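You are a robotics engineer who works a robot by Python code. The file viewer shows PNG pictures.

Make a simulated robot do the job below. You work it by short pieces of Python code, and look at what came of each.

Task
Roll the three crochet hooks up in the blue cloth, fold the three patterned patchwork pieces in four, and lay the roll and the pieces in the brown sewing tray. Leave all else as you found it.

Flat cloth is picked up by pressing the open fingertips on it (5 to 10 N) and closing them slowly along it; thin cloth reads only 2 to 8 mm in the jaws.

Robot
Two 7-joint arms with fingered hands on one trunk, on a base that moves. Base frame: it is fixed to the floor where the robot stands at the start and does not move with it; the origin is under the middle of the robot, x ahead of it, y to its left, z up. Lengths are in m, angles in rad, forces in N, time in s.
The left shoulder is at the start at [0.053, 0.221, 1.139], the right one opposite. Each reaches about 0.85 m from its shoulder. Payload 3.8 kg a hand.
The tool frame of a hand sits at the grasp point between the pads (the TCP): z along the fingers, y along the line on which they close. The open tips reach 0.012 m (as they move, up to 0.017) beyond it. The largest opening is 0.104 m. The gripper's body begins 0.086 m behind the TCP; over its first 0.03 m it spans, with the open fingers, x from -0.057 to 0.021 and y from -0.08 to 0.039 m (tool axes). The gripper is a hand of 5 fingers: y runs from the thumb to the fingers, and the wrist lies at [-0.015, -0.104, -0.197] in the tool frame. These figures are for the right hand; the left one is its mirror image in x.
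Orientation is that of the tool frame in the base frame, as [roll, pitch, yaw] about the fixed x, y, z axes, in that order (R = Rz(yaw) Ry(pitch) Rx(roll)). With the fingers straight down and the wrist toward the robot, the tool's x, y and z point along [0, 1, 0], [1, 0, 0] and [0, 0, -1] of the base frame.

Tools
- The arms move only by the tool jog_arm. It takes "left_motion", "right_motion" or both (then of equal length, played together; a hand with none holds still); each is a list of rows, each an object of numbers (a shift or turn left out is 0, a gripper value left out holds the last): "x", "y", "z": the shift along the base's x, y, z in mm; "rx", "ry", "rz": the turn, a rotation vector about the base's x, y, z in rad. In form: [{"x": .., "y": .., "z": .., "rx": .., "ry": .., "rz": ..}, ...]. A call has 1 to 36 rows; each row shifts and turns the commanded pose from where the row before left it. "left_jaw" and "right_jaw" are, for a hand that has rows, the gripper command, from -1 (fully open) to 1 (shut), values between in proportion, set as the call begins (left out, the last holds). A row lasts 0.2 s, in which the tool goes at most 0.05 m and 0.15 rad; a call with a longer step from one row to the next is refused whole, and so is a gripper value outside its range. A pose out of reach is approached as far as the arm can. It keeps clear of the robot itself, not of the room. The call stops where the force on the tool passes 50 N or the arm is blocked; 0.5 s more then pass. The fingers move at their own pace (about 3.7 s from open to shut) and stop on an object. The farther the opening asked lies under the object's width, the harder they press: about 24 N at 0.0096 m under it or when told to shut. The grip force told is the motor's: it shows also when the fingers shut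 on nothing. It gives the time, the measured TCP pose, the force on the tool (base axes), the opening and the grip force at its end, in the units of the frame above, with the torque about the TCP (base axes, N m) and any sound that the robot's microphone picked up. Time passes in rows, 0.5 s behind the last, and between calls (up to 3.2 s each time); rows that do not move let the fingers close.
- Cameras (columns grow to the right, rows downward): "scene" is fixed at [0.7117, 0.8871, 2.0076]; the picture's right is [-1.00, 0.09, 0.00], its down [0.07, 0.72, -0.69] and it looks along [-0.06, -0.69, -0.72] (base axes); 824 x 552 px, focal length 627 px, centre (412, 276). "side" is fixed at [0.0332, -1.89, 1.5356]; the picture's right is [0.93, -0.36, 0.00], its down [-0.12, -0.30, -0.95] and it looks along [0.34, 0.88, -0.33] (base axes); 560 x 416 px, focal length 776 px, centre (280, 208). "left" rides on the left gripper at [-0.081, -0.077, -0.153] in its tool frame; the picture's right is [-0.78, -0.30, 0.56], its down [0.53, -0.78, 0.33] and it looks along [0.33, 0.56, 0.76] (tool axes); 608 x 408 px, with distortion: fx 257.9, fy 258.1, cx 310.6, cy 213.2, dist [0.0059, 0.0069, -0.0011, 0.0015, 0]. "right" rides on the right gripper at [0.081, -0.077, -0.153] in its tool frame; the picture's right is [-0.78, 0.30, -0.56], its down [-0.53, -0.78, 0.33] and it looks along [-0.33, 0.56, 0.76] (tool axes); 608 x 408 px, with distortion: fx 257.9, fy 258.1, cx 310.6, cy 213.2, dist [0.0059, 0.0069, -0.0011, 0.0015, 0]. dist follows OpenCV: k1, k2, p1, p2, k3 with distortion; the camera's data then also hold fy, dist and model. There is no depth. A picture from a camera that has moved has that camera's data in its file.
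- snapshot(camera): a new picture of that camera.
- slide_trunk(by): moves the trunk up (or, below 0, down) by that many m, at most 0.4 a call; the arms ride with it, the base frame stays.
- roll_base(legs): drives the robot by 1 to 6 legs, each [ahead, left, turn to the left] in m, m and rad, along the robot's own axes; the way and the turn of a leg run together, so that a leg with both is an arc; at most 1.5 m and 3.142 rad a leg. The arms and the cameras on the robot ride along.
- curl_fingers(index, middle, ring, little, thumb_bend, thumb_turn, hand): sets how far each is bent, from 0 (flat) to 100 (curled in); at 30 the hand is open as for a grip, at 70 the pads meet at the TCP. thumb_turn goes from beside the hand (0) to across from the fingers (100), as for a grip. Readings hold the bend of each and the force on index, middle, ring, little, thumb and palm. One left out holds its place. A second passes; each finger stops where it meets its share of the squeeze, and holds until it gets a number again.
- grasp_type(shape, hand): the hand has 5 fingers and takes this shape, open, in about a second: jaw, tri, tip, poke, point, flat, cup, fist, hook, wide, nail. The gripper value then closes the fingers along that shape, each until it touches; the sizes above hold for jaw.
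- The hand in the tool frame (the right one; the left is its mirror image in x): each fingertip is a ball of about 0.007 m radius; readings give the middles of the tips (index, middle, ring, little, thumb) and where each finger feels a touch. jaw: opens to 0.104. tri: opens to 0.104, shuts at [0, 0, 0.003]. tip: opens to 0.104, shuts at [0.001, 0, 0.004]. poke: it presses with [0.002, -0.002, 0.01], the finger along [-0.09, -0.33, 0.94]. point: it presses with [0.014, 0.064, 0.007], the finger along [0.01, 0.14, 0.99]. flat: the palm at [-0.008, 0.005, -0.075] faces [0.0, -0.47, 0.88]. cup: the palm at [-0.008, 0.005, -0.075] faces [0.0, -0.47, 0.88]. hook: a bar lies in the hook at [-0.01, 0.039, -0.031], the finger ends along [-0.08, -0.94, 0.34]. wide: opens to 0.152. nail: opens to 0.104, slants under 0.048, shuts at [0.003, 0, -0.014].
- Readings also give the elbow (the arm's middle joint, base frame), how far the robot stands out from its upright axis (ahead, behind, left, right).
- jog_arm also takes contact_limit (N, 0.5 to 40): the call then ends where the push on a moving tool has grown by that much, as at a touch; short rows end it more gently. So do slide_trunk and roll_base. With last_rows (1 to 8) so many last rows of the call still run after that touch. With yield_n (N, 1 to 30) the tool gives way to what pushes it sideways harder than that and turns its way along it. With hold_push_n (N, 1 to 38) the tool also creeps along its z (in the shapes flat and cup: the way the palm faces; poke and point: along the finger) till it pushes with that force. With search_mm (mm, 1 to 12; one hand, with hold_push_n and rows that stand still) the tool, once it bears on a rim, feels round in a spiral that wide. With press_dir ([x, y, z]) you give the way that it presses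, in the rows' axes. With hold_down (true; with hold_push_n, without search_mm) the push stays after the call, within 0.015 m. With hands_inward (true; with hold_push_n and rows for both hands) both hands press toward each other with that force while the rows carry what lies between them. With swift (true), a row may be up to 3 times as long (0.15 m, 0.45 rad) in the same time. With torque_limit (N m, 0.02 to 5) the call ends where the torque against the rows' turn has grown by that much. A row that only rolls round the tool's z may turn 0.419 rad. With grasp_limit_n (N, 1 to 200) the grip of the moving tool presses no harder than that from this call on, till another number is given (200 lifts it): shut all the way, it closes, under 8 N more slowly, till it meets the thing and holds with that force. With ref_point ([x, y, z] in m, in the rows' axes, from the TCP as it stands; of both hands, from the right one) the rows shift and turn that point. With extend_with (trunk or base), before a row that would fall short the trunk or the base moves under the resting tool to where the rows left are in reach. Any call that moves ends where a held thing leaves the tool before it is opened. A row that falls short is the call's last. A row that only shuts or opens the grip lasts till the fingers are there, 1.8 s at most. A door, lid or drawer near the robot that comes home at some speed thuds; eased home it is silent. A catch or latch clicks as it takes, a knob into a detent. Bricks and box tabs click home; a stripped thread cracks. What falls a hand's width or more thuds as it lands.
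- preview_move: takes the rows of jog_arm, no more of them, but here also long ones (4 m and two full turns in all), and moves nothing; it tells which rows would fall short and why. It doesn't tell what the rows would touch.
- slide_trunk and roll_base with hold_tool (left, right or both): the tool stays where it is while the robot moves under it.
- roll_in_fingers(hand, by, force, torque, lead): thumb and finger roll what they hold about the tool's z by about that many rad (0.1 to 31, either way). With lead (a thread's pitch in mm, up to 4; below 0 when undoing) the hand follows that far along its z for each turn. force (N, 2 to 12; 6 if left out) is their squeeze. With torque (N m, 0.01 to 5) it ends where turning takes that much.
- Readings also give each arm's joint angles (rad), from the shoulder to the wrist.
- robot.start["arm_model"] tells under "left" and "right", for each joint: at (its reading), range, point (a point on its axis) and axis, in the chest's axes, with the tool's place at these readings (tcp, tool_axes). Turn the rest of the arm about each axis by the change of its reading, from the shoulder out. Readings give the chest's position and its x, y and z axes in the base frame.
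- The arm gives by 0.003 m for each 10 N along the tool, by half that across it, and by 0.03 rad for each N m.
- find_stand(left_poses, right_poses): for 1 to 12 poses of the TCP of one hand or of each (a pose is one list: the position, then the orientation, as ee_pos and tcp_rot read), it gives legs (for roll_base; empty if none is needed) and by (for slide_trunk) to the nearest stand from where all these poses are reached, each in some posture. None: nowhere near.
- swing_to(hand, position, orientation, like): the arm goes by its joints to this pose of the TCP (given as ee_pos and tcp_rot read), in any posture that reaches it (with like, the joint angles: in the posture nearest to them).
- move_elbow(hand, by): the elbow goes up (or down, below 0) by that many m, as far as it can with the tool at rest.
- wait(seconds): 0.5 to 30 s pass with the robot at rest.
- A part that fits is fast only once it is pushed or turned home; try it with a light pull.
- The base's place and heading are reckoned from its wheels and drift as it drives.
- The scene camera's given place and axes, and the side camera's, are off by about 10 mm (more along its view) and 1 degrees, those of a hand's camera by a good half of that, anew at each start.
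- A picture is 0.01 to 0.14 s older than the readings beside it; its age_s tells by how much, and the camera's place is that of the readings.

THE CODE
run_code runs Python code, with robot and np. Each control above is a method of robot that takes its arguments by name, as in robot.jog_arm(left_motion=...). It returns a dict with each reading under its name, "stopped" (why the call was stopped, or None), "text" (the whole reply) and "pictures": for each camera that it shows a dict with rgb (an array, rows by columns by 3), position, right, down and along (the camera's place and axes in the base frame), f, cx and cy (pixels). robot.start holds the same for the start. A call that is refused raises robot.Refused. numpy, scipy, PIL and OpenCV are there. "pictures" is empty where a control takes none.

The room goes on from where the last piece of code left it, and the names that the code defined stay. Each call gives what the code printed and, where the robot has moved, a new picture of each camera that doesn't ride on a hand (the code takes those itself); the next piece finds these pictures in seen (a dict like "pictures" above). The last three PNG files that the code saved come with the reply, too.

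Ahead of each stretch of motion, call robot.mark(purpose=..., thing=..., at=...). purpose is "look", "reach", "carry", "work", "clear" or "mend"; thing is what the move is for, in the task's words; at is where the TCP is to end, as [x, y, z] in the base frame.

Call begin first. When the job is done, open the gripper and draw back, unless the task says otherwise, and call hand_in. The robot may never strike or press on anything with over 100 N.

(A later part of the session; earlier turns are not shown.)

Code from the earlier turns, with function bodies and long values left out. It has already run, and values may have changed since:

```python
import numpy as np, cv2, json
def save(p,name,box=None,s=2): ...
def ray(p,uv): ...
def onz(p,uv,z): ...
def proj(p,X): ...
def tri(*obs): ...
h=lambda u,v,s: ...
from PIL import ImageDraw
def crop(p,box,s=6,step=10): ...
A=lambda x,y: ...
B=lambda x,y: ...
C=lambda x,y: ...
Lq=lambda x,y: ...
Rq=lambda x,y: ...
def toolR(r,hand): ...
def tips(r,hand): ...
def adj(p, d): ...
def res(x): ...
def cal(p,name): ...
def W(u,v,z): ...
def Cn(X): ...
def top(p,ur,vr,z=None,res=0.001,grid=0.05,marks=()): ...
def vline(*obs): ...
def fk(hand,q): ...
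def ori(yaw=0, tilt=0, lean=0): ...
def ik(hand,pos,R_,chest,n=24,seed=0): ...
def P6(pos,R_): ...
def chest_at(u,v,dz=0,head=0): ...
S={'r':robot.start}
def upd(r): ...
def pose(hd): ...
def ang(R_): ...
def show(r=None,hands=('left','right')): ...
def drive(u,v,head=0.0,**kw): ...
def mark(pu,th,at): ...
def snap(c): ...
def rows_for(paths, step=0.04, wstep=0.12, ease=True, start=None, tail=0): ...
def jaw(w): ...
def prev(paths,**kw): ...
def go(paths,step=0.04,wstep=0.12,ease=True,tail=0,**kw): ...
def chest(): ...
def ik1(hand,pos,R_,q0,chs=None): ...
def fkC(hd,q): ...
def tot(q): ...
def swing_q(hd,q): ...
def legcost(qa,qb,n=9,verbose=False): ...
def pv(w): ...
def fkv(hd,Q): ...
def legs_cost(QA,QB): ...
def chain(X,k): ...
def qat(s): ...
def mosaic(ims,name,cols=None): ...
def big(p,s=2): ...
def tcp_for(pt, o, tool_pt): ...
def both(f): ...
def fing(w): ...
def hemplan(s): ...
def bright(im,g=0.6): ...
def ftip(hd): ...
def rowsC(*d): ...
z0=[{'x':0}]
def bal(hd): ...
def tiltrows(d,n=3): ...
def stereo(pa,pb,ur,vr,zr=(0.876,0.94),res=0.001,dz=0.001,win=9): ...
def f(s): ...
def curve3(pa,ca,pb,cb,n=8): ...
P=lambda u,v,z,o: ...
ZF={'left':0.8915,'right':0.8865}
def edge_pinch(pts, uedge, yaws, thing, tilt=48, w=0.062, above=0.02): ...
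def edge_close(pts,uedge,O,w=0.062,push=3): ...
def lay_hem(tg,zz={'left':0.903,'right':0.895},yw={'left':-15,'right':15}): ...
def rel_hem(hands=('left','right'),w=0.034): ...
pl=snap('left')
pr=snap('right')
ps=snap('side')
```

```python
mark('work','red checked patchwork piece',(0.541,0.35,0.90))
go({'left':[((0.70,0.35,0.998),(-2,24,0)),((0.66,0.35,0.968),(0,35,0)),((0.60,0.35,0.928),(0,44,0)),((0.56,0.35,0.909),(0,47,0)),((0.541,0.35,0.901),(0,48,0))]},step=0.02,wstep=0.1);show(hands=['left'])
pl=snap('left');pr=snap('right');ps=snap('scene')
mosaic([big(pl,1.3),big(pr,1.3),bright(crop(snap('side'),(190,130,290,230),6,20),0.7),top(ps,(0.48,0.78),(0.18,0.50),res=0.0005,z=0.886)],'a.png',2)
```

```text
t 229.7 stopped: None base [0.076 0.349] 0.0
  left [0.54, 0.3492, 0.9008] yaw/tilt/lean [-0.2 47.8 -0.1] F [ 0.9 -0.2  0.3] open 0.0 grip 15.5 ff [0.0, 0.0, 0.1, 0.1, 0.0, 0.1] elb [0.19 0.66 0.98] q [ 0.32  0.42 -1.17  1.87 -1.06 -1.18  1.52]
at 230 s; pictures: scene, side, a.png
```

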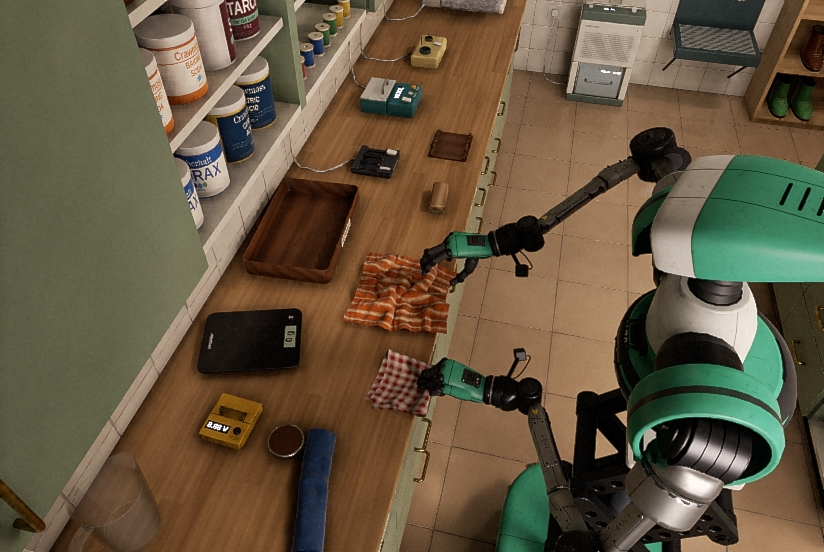

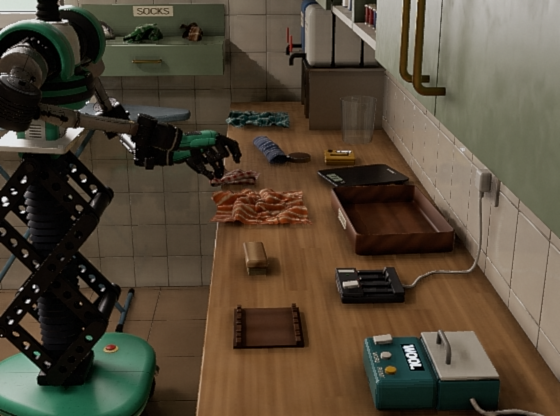

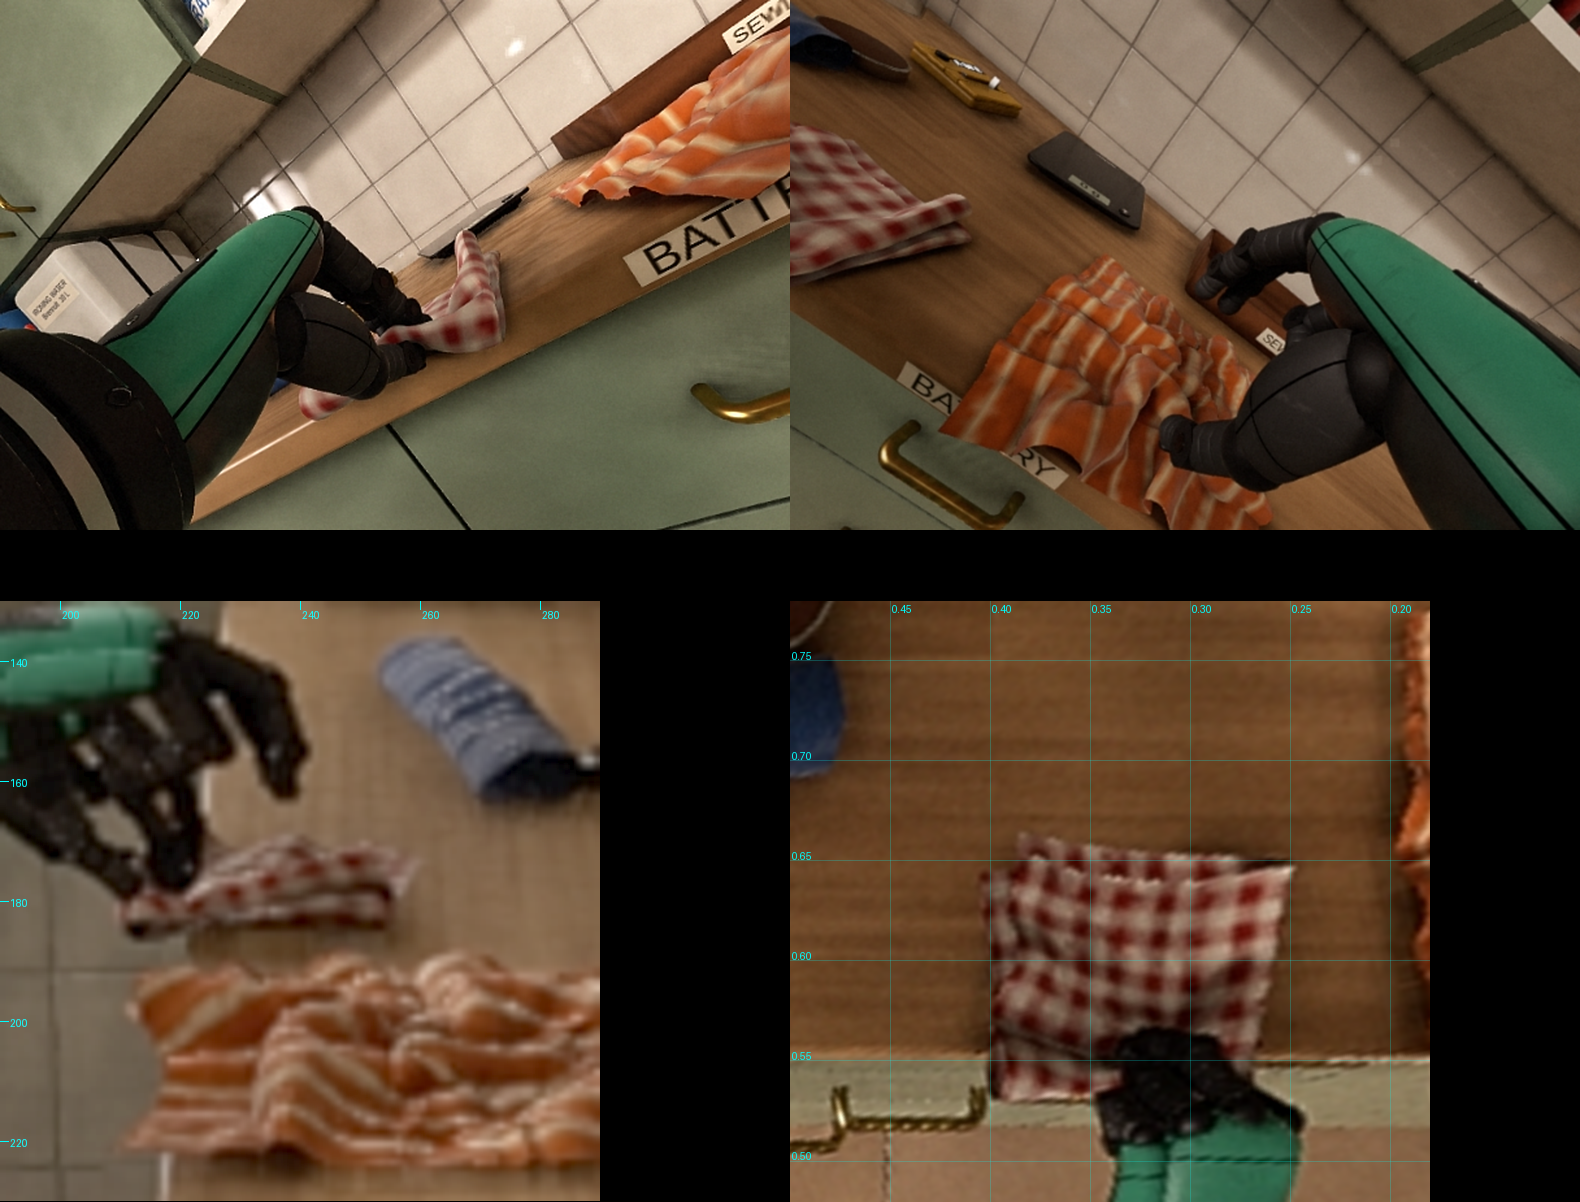

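```python
mark('clear','red checked patchwork piece',(0.485,0.36,0.95))
upd(robot.jog_arm(left_motion=rowsC((0,0,0),(-1,0,0),(-2,0,0),(-3,0,0),(-4,0,1),(-6,0,1),(-9,0,2),(-12,2,6),(-10,4,14),(-5,4,16),(-1,2,10)),left_jaw=jaw(0.062)));show()
pl=snap('left');pr=snap('right');ps=snap('scene')
mosaic([big(pl,1.3),big(pr,1.3)],'a.png',2)
mosaic([top(ps,(0.48,0.82),(-0.1,0.46),res=0.0007,z=0.886),top(pr,(0.48,0.82),(-0.1,0.46),res=0.0007,z=0.883)],'b.png',2)
```

```text
t 233.3 stopped: None base [0.076 0.349] 0.0
  left [0.4873, 0.3616, 0.9503] yaw/tilt/lean [-0.2 47.6 -0. ] F [ 0.4 -0.3 -0.6] open 0.0637 grip 0.1 ff [0.0, 0.0, 0.0, 0.1, 0.0, 0.0] elb [0.17 0.69 0.98] q [ 0.24  0.51 -1.19  2.14 -1.06 -1.29  1.38]
  right [0.5615, 0.1105, 0.9848] yaw/tilt/lean [14.8 31.8 -0.1] F [ 0.   0.2 -0.6] open 0.061 grip 0.1 ff [0.0, 0.0, 0.0, 0.0, 0.1, 0.0] elb [ 0.15 -0.16  1.21] q [ 0.62  1.47 -1.04  2.25 -0.16 -0.53  1.53]
at 233 s; pictures: scene, side, a.png, b.png
```

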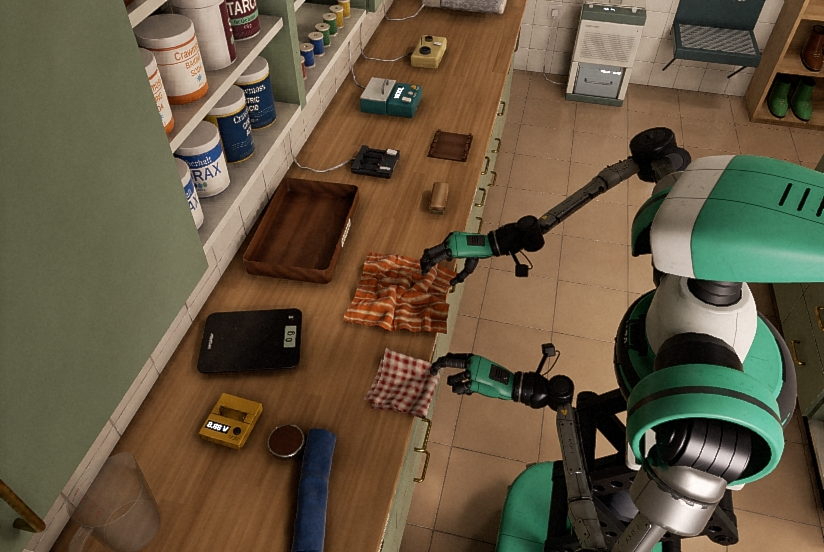

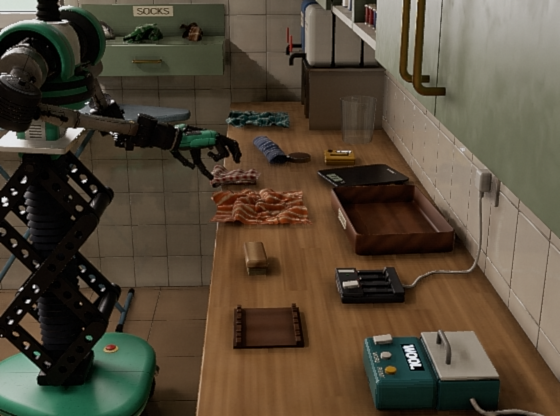

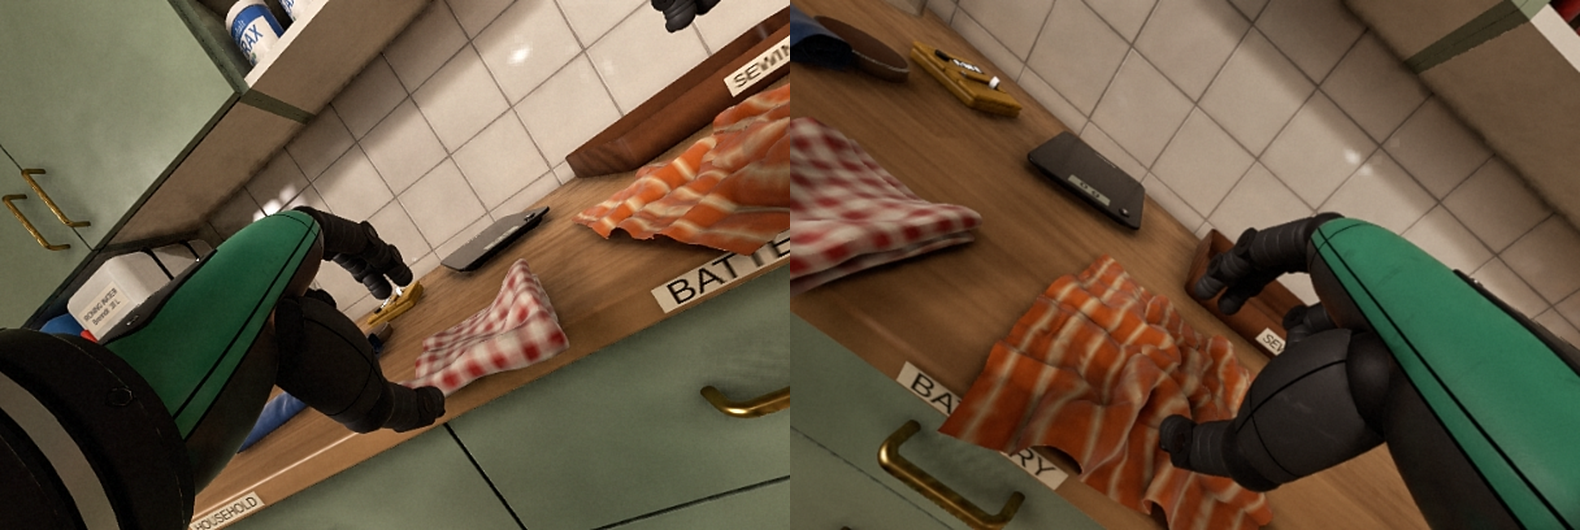

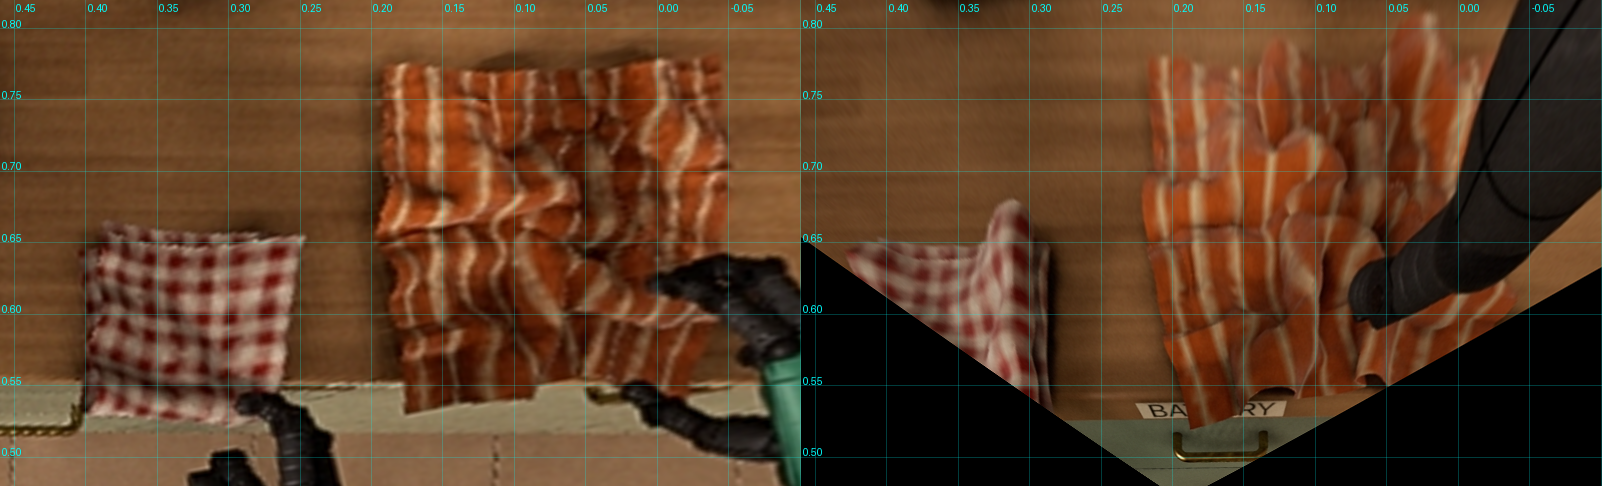

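```python
mark('reach','orange striped patchwork piece',(0.53,0.02,0.95))
drive(0.118,0.10);show()
pl=snap('left');pr=snap('right');ps=snap('scene')
mosaic([big(pl,1.3),big(pr,1.3)],'a.png',2)
mosaic([top(pl,(0.48,0.82),(-0.1,0.30),res=0.0007,z=0.883),top(pr,(0.48,0.82),(-0.1,0.46),res=0.0007,z=0.883),top(ps,(0.48,0.82),(-0.1,0.30),res=0.0007,z=0.883)],'b.png',2)
```

```text
t 235.7 stopped: None base [0.12 0.1 ] -0.002
  left [0.5286, 0.111, 0.9501] yaw/tilt/lean [-0.1 47.7  0. ] F [ 0.5 -0.3 -0.5] open 0.0637 grip 0.0 ff [0.1, 0.1, 0.0, 0.0, 0.1, 0.0] elb [0.21 0.44 0.98] q [ 0.24  0.51 -1.19  2.14 -1.06 -1.29  1.38]
  right [0.6027, -0.1397, 0.9844] yaw/tilt/lean [15.  31.8  0. ] F [ 0.   0.2 -0.7] open 0.061 grip 0.1 ff [0.0, 0.1, 0.1, 0.0, 0.1, 0.0] elb [ 0.19 -0.41  1.21] q [ 0.62  1.47 -1.04  2.25 -0.16 -0.53  1.53]
at 236 s; pictures: scene, side, a.png, b.png
```

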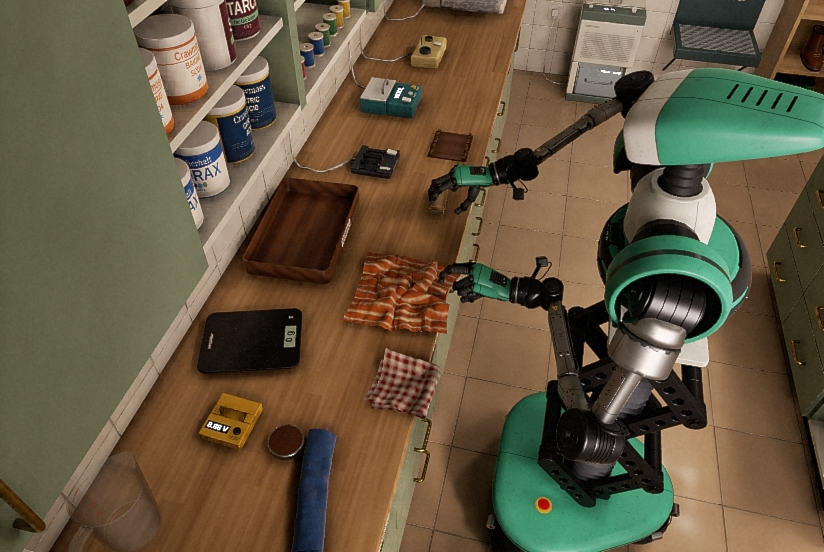

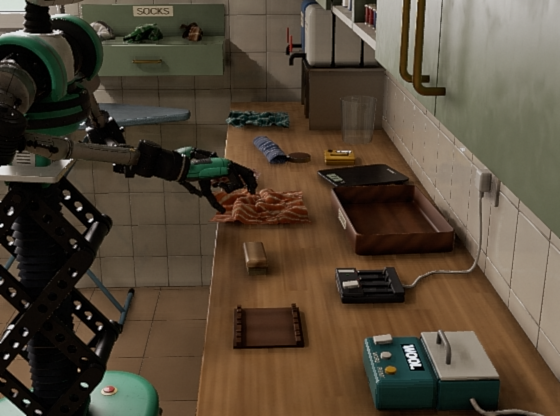

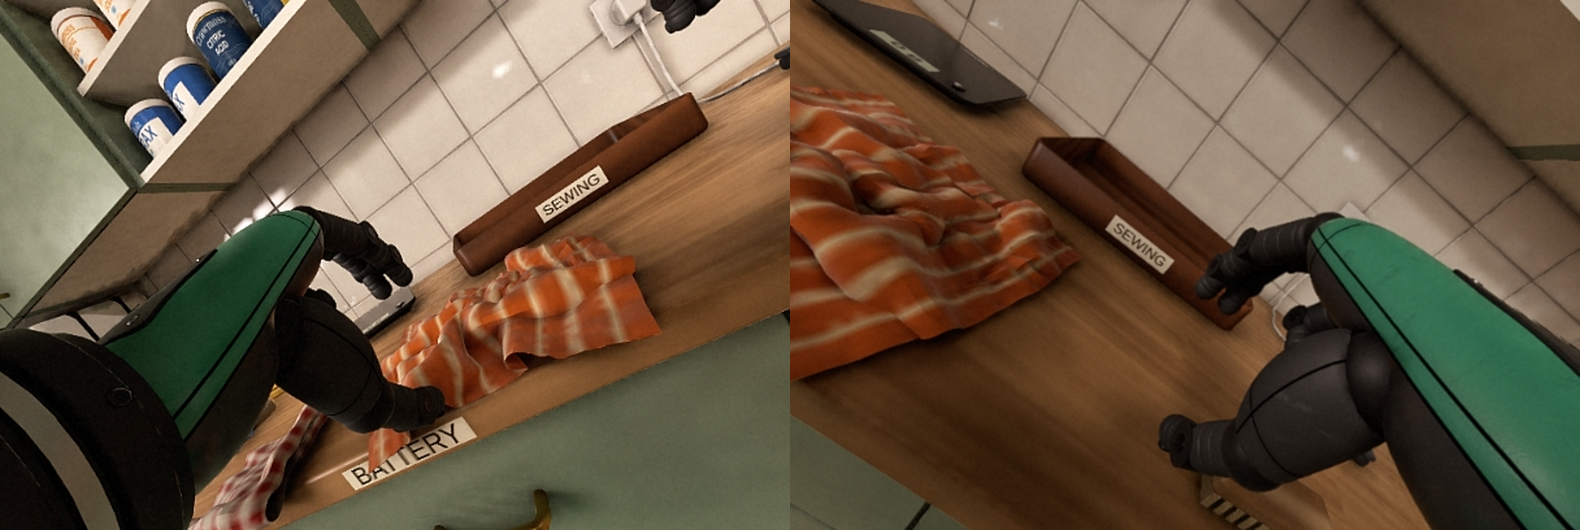

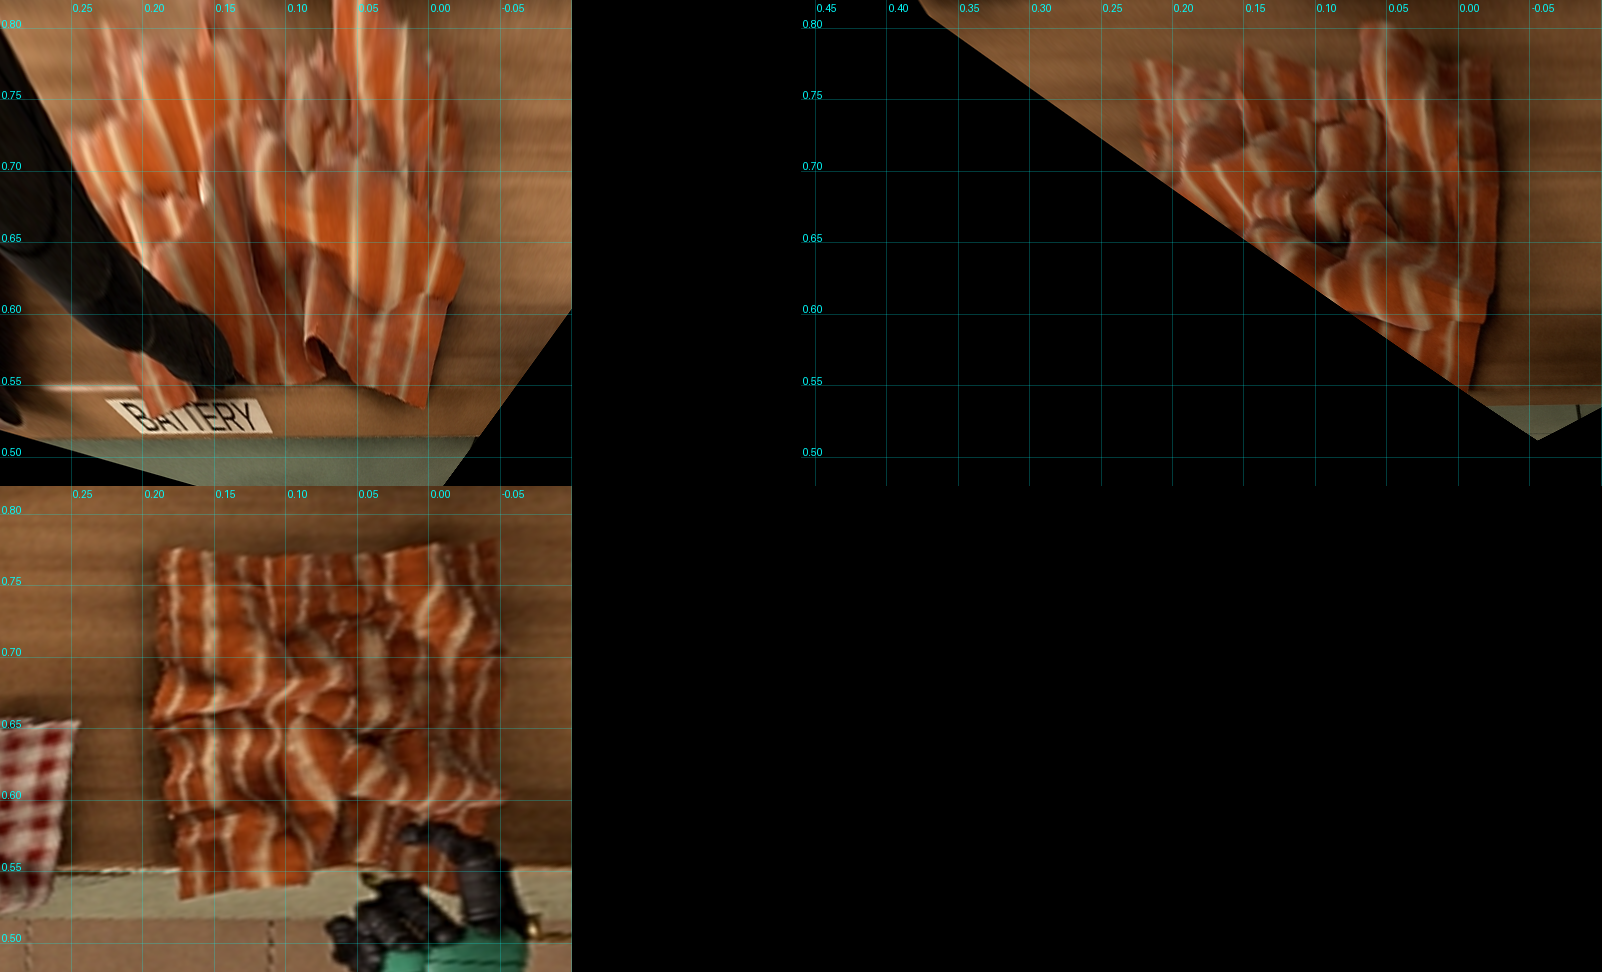

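```python
pts={'left':(0.552,0.178),'right':(0.563,0.022)};O={'left':(-17,48,0),'right':(17,48,0)}
PP=lambda hd,u,v,z,o=None:(tcp_for((u,v,z),o or O[hd],fing(0.062)),o or O[hd])
pa={'left':[PP('left',0.542,0.165,0.965,(-13,46,0)),PP('left',0.547,0.178,0.935,(-17,46,0)),PP('left',0.552,0.178,ZF['left']+0.02)],
    'right':[PP('right',0.565,-0.03,0.985,(17,40,0)),PP('right',0.555,0.018,0.94,(17,45,0)),PP('right',0.563,0.022,ZF['right']+0.02)]}
r=prev(pa,step=0.03)
if 'every row' in r['text']:
    mark('reach','orange striped patchwork piece',(0.536,0.022,0.889))
    go(pa,step=0.03);show()
    pl=snap('left');pr=snap('right');ps=snap('scene')
    mosaic([big(pl,1.3),big(pr,1.3)],'a.png',2)
    mosaic([top(pl,(0.48,0.70),(-0.1,0.30),res=0.0005,z=0.883,marks=pts.values()),top(pr,(0.48,0.70),(-0.1,0.30),res=0.0005,z=0.883,marks=pts.values())],'b.png',2)
```

```text
10 rows: every row is in reach
left fingertips at the last pose, as now bent (base frame): [[0.575, -0.013, 0.911], [0.586, 0.002, 0.911], [0.535, 0.058, 0.918], [0.537, 0.07, 0.921], [0.538, 0.026, 0.854]]
right fingertips at the last pose, as now bent (base frame): [[0.541, -0.148, 0.907], [0.541, -0.166, 0.907], [0.466, -0.18, 0.914], [0.46, -0.191, 0.917], [0.489, -0.156, 0.851]]
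t 238.8 stopped: None base [0.12 0.1 ] -0.002
  left [0.5248, 0.1876, 0.8862] yaw/tilt/lean [-17.1  47.7   0.1] F [-0.  -0.9 -0.2] open 0.0637 grip 0.0 ff [0.0, 0.0, 0.0, 0.0, 0.1, 0.0] elb [0.18 0.54 1.06] q [ 0.2   0.94 -1.15  2.12 -1.19 -0.86  1.85]
  right [0.5361, 0.0142, 0.882] yaw/tilt/lean [16.9 47.9 -0.1] F [-0.4  0.4 -0.9] open 0.061 grip 0.0 ff [0.0, 0.0, 0.0, 0.1, 0.0, 0.1] elb [ 0.2  -0.34  1.06] q [ 0.32  0.94 -1.26  2.08 -1.17 -0.9   1.89]
at 239 s; pictures: scene, side, a.png, b.png
```

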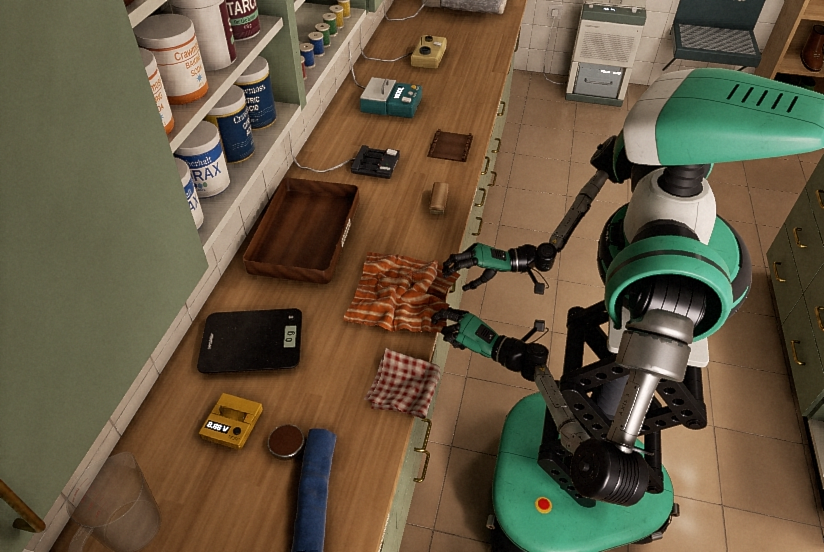

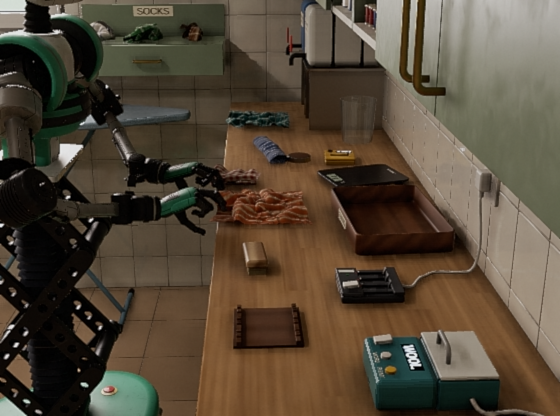

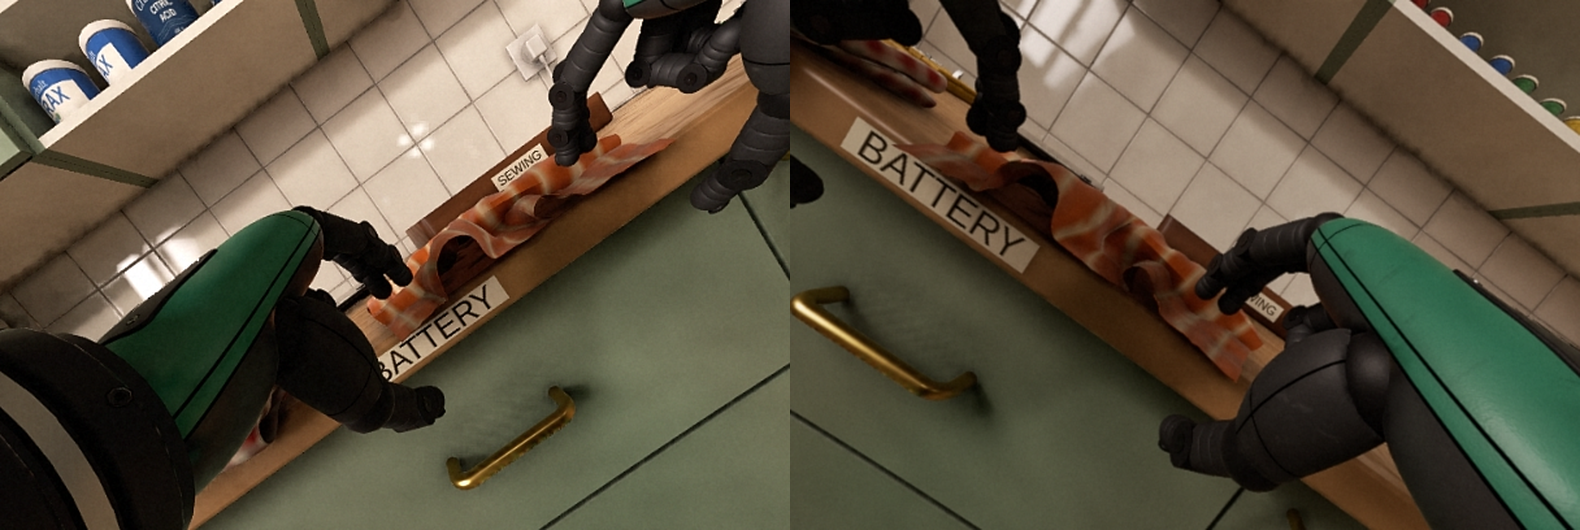

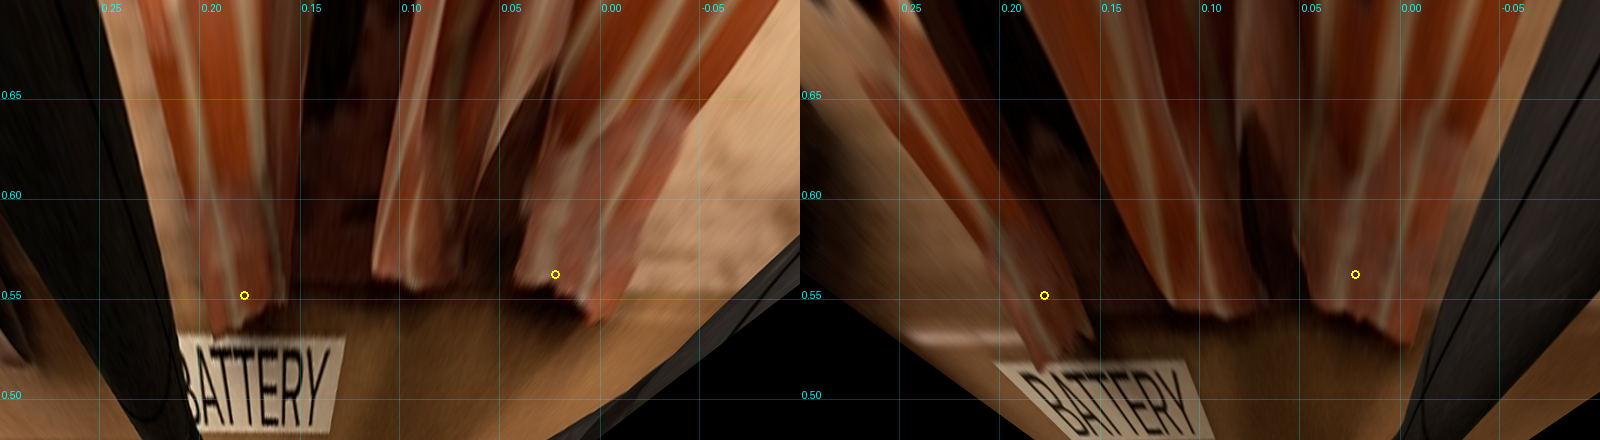

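```python
k=1/1.3
for nm,a,b in (('Lc',(392,340),(893,146)),('Rc',(673,140),(1236,379)),('label tr',(497,276),(1041,246)),('label br',(510,296),(1023,274))):
    print(nm,tri((pl,(a[0]*k,a[1]*k)),(pr,((b[0]-790)*k,b[1]*k))))
print(ftip('left'),ftip('right'))
```

```text
Lc (array([0.569, 0.018, 0.882]), [0.0049, 0.0049])
Rc (array([ 0.519, -0.188,  0.879]), [0.0016, 0.0016])
label tr (array([ 0.566, -0.062,  0.874]), [0.001, 0.001])
label br (array([ 0.567, -0.062,  0.856]), [0.0027, 0.0027])
[0.552 0.179 0.912] [0.563 0.023 0.907]
at 239 s; pictures: none, as the robot has not moved
```

```python
def overlay(p,off,box,s=8):
    im=bright(crop(p,box,s,20),0.6);d=ImageDraw.Draw(im)
    for hd in ('left','right'):
        P_,R_=pose(hd)
        for i in (0,1,4):
            X=P_+R_@np.array(S['r'][hd+'_fingertips'][i])+W(off[0],off[1],0)
            uv=proj(p,X[None])[0];x=(uv[0]-box[0])*s;y=(uv[1]-box[1])*s;d.ellipse([x-5,y-5,x+5,y+5],outline='lime' if hd=='left' else 'yellow',width=2)
    return im
pd=snap('side')
mosaic([overlay(ps,(0.012,-0.02),(410,245,500,345)),overlay(pd,(0.012,-0.02),(170,150,260,250))],'a.png',2)
```

```text
at 239 s; pictures: a.png
```

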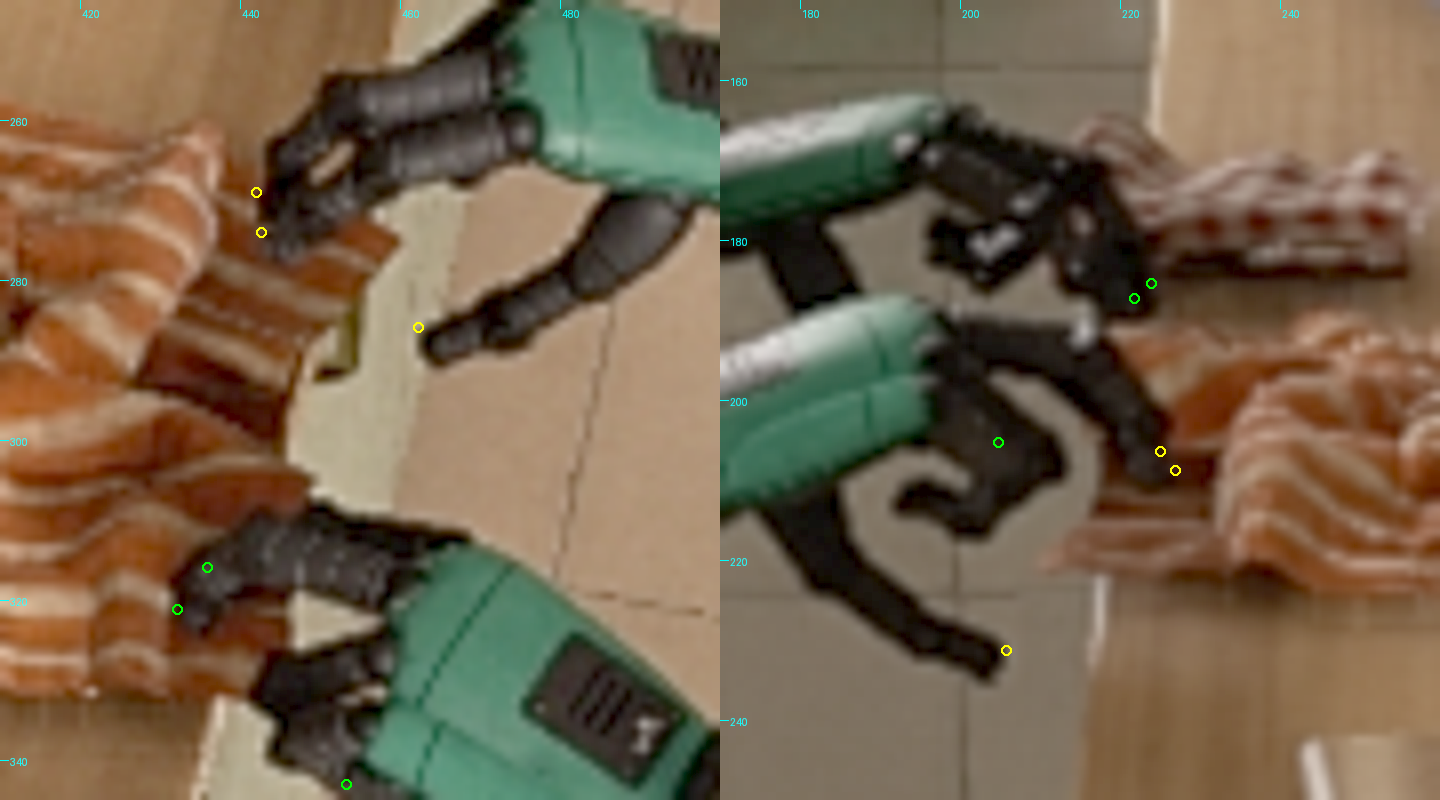

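```python
pts={'left':(0.555,0.172),'right':(0.567,0.014)}
mark('reach','orange striped patchwork piece',(0.541,0.014,0.889))
edge_close(pts,0.546,O)
pl=snap('left');pr=snap('right');ps=snap('scene')
mosaic([big(pl,1.3),big(pr,1.3)],'a.png',2)
top(ps,(0.48,0.88),(-0.14,0.30),res=0.0005,z=0.883).save('b.png')
```

```text
dragged [array([0.549, 0.171, 0.891]), array([0.548, 0.014, 0.887])]
t 246.4 stopped: None base [0.12 0.1 ] -0.002
  left [0.5413, 0.1749, 0.8934] yaw/tilt/lean [-17.1  48.5  -0.1] F [ 0.5 -0.8  2.3] open 0.0 grip 15.1 ff [0.0, 0.0, 0.1, 0.0, 0.0, 0.0] elb [0.19 0.53 1.04] q [ 0.22  0.88 -1.13  2.09 -1.16 -0.83  1.81]
  right [0.5395, 0.0118, 0.889] yaw/tilt/lean [16.9 48.  -0.1] F [-0.1  0.8  2.2] open 0.0 grip 14.8 ff [0.0, 0.0, 0.0, 0.0, 0.0, 0.1] elb [ 0.2  -0.34  1.06] q [ 0.3   0.95 -1.23  2.09 -1.15 -0.88  1.87]
left [[-0.0104, 0.0022, 0.0043], [0.0076, 0.0016, 0.0051], [-0.0004, -0.0079, 0.0044]]
right [[0.0092, -0.0024, 0.0028], [-0.0095, 0.0009, 0.0048], [-0.0023, -0.0073, 0.0027]]
at 246 s; pictures: scene, side, a.png, b.png
```

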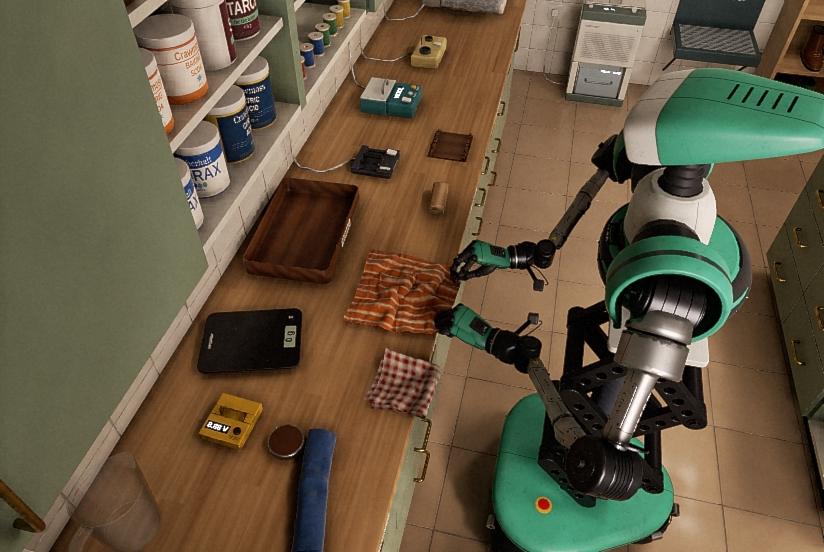

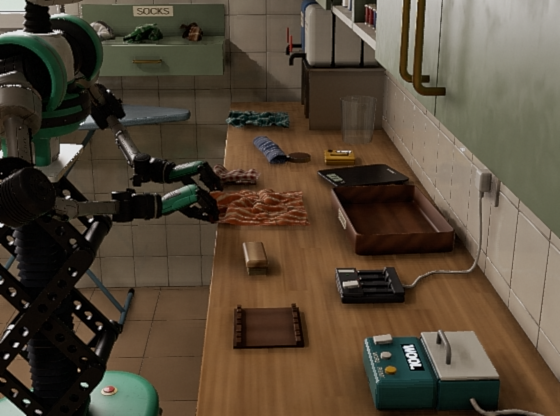

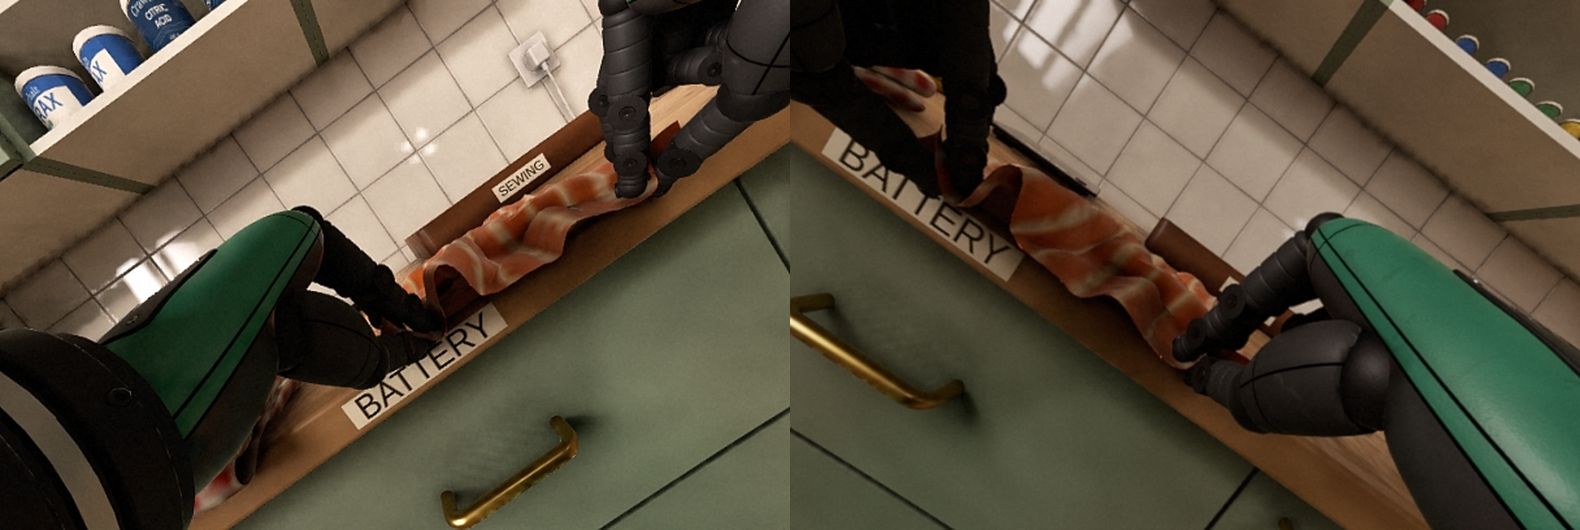

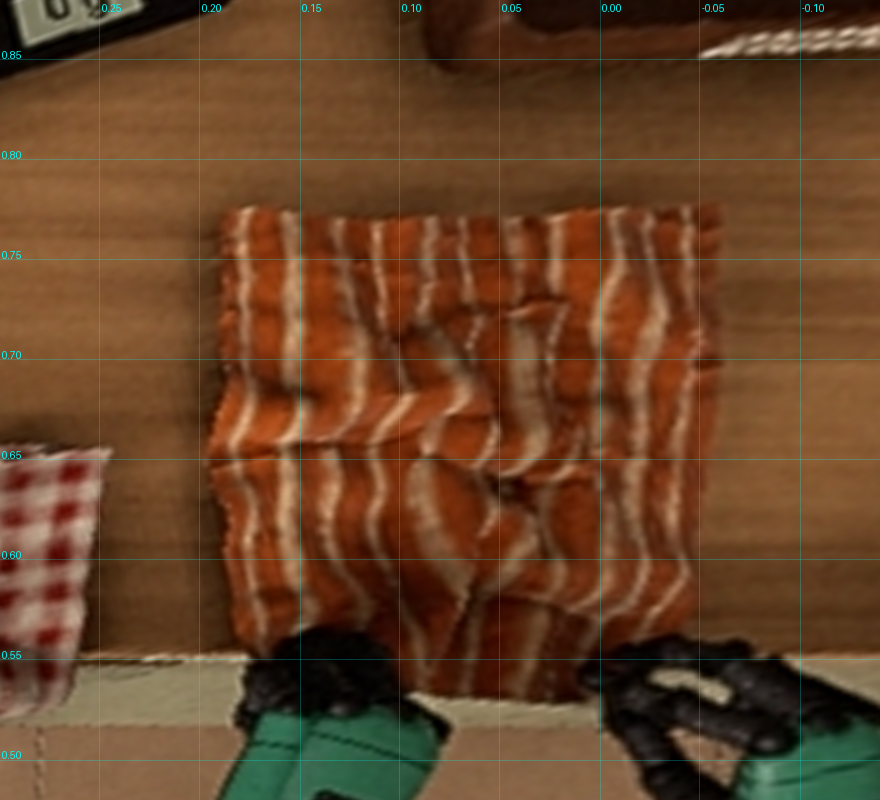

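```python
vL,vR=0.186,-0.008
p1={'left':[((0.525,0.183,0.908),(-15,46,0)),((0.503,vL,0.93),(-13,42,0)),((0.53,vL,0.985),(-13,30,0)),((0.595,vL,1.015),(-14,15,0))],'right':[((0.525,-0.003,0.903),(15,46,0)),((0.503,vR,0.925),(13,42,0)),((0.53,vR,0.98),(13,30,0)),((0.595,vR,1.008),(14,15,0))]}
r=prev(p1,step=0.025)
if 'every row' in r['text']:
    mark('work','orange striped patchwork piece',(0.595,vR,1.008))
    go(p1,step=0.022);show()
    pl=snap('left');pr=snap('right');ps=snap('scene')
    mosaic([big(pl,1.3),big(pr,1.3)],'a.png',2)
    mosaic([top(pl,(0.52,0.84),(-0.12,0.27),res=0.0005,z=0.883),top(pr,(0.52,0.84),(-0.12,0.27),res=0.0005,z=0.883),top(ps,(0.52,0.84),(-0.12,0.27),res=0.0005,z=0.883)],'b.png',2)
```

```text
10 rows: every row is in reach
left fingertips at the last pose, as now bent (base frame): [[0.62, -0.024, 1.01], [0.63, -0.008, 1.009], [0.617, 0.02, 1.073], [0.622, 0.03, 1.078], [0.618, -0.01, 1.008]]
right fingertips at the last pose, as now bent (base frame): [[0.561, -0.188, 1.004], [0.563, -0.206, 1.003], [0.537, -0.22, 1.066], [0.534, -0.231, 1.071], [0.555, -0.198, 1.002]]
t 249.9 stopped: None base [0.12 0.1 ] -0.002
  left [0.5952, 0.1855, 1.0133] yaw/tilt/lean [-13.9  14.7  -0.3] F [ 0.  -0.6 -0.5] open 0.0 grip 14.8 ff [0.1, 0.0, 0.1, 0.0, 0.1, 0.1] elb [0.3  0.51 1.09] q [ 0.74  0.79 -0.88  2.23  0.4  -1.3   0.89]
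  right [0.5953, -0.0077, 1.0063] yaw/tilt/lean [14.  15.2  0.2] F [-0.2  0.2 -0.5] open 0.0 grip 14.8 ff [0.0, 0.0, 0.1, 0.1, 0.0, 0.0] elb [ 0.29 -0.34  1.12] q [ 0.83  0.94 -0.99  2.25  0.44 -1.19  0.97]
at 250 s; pictures: scene, side, a.png, b.png
```

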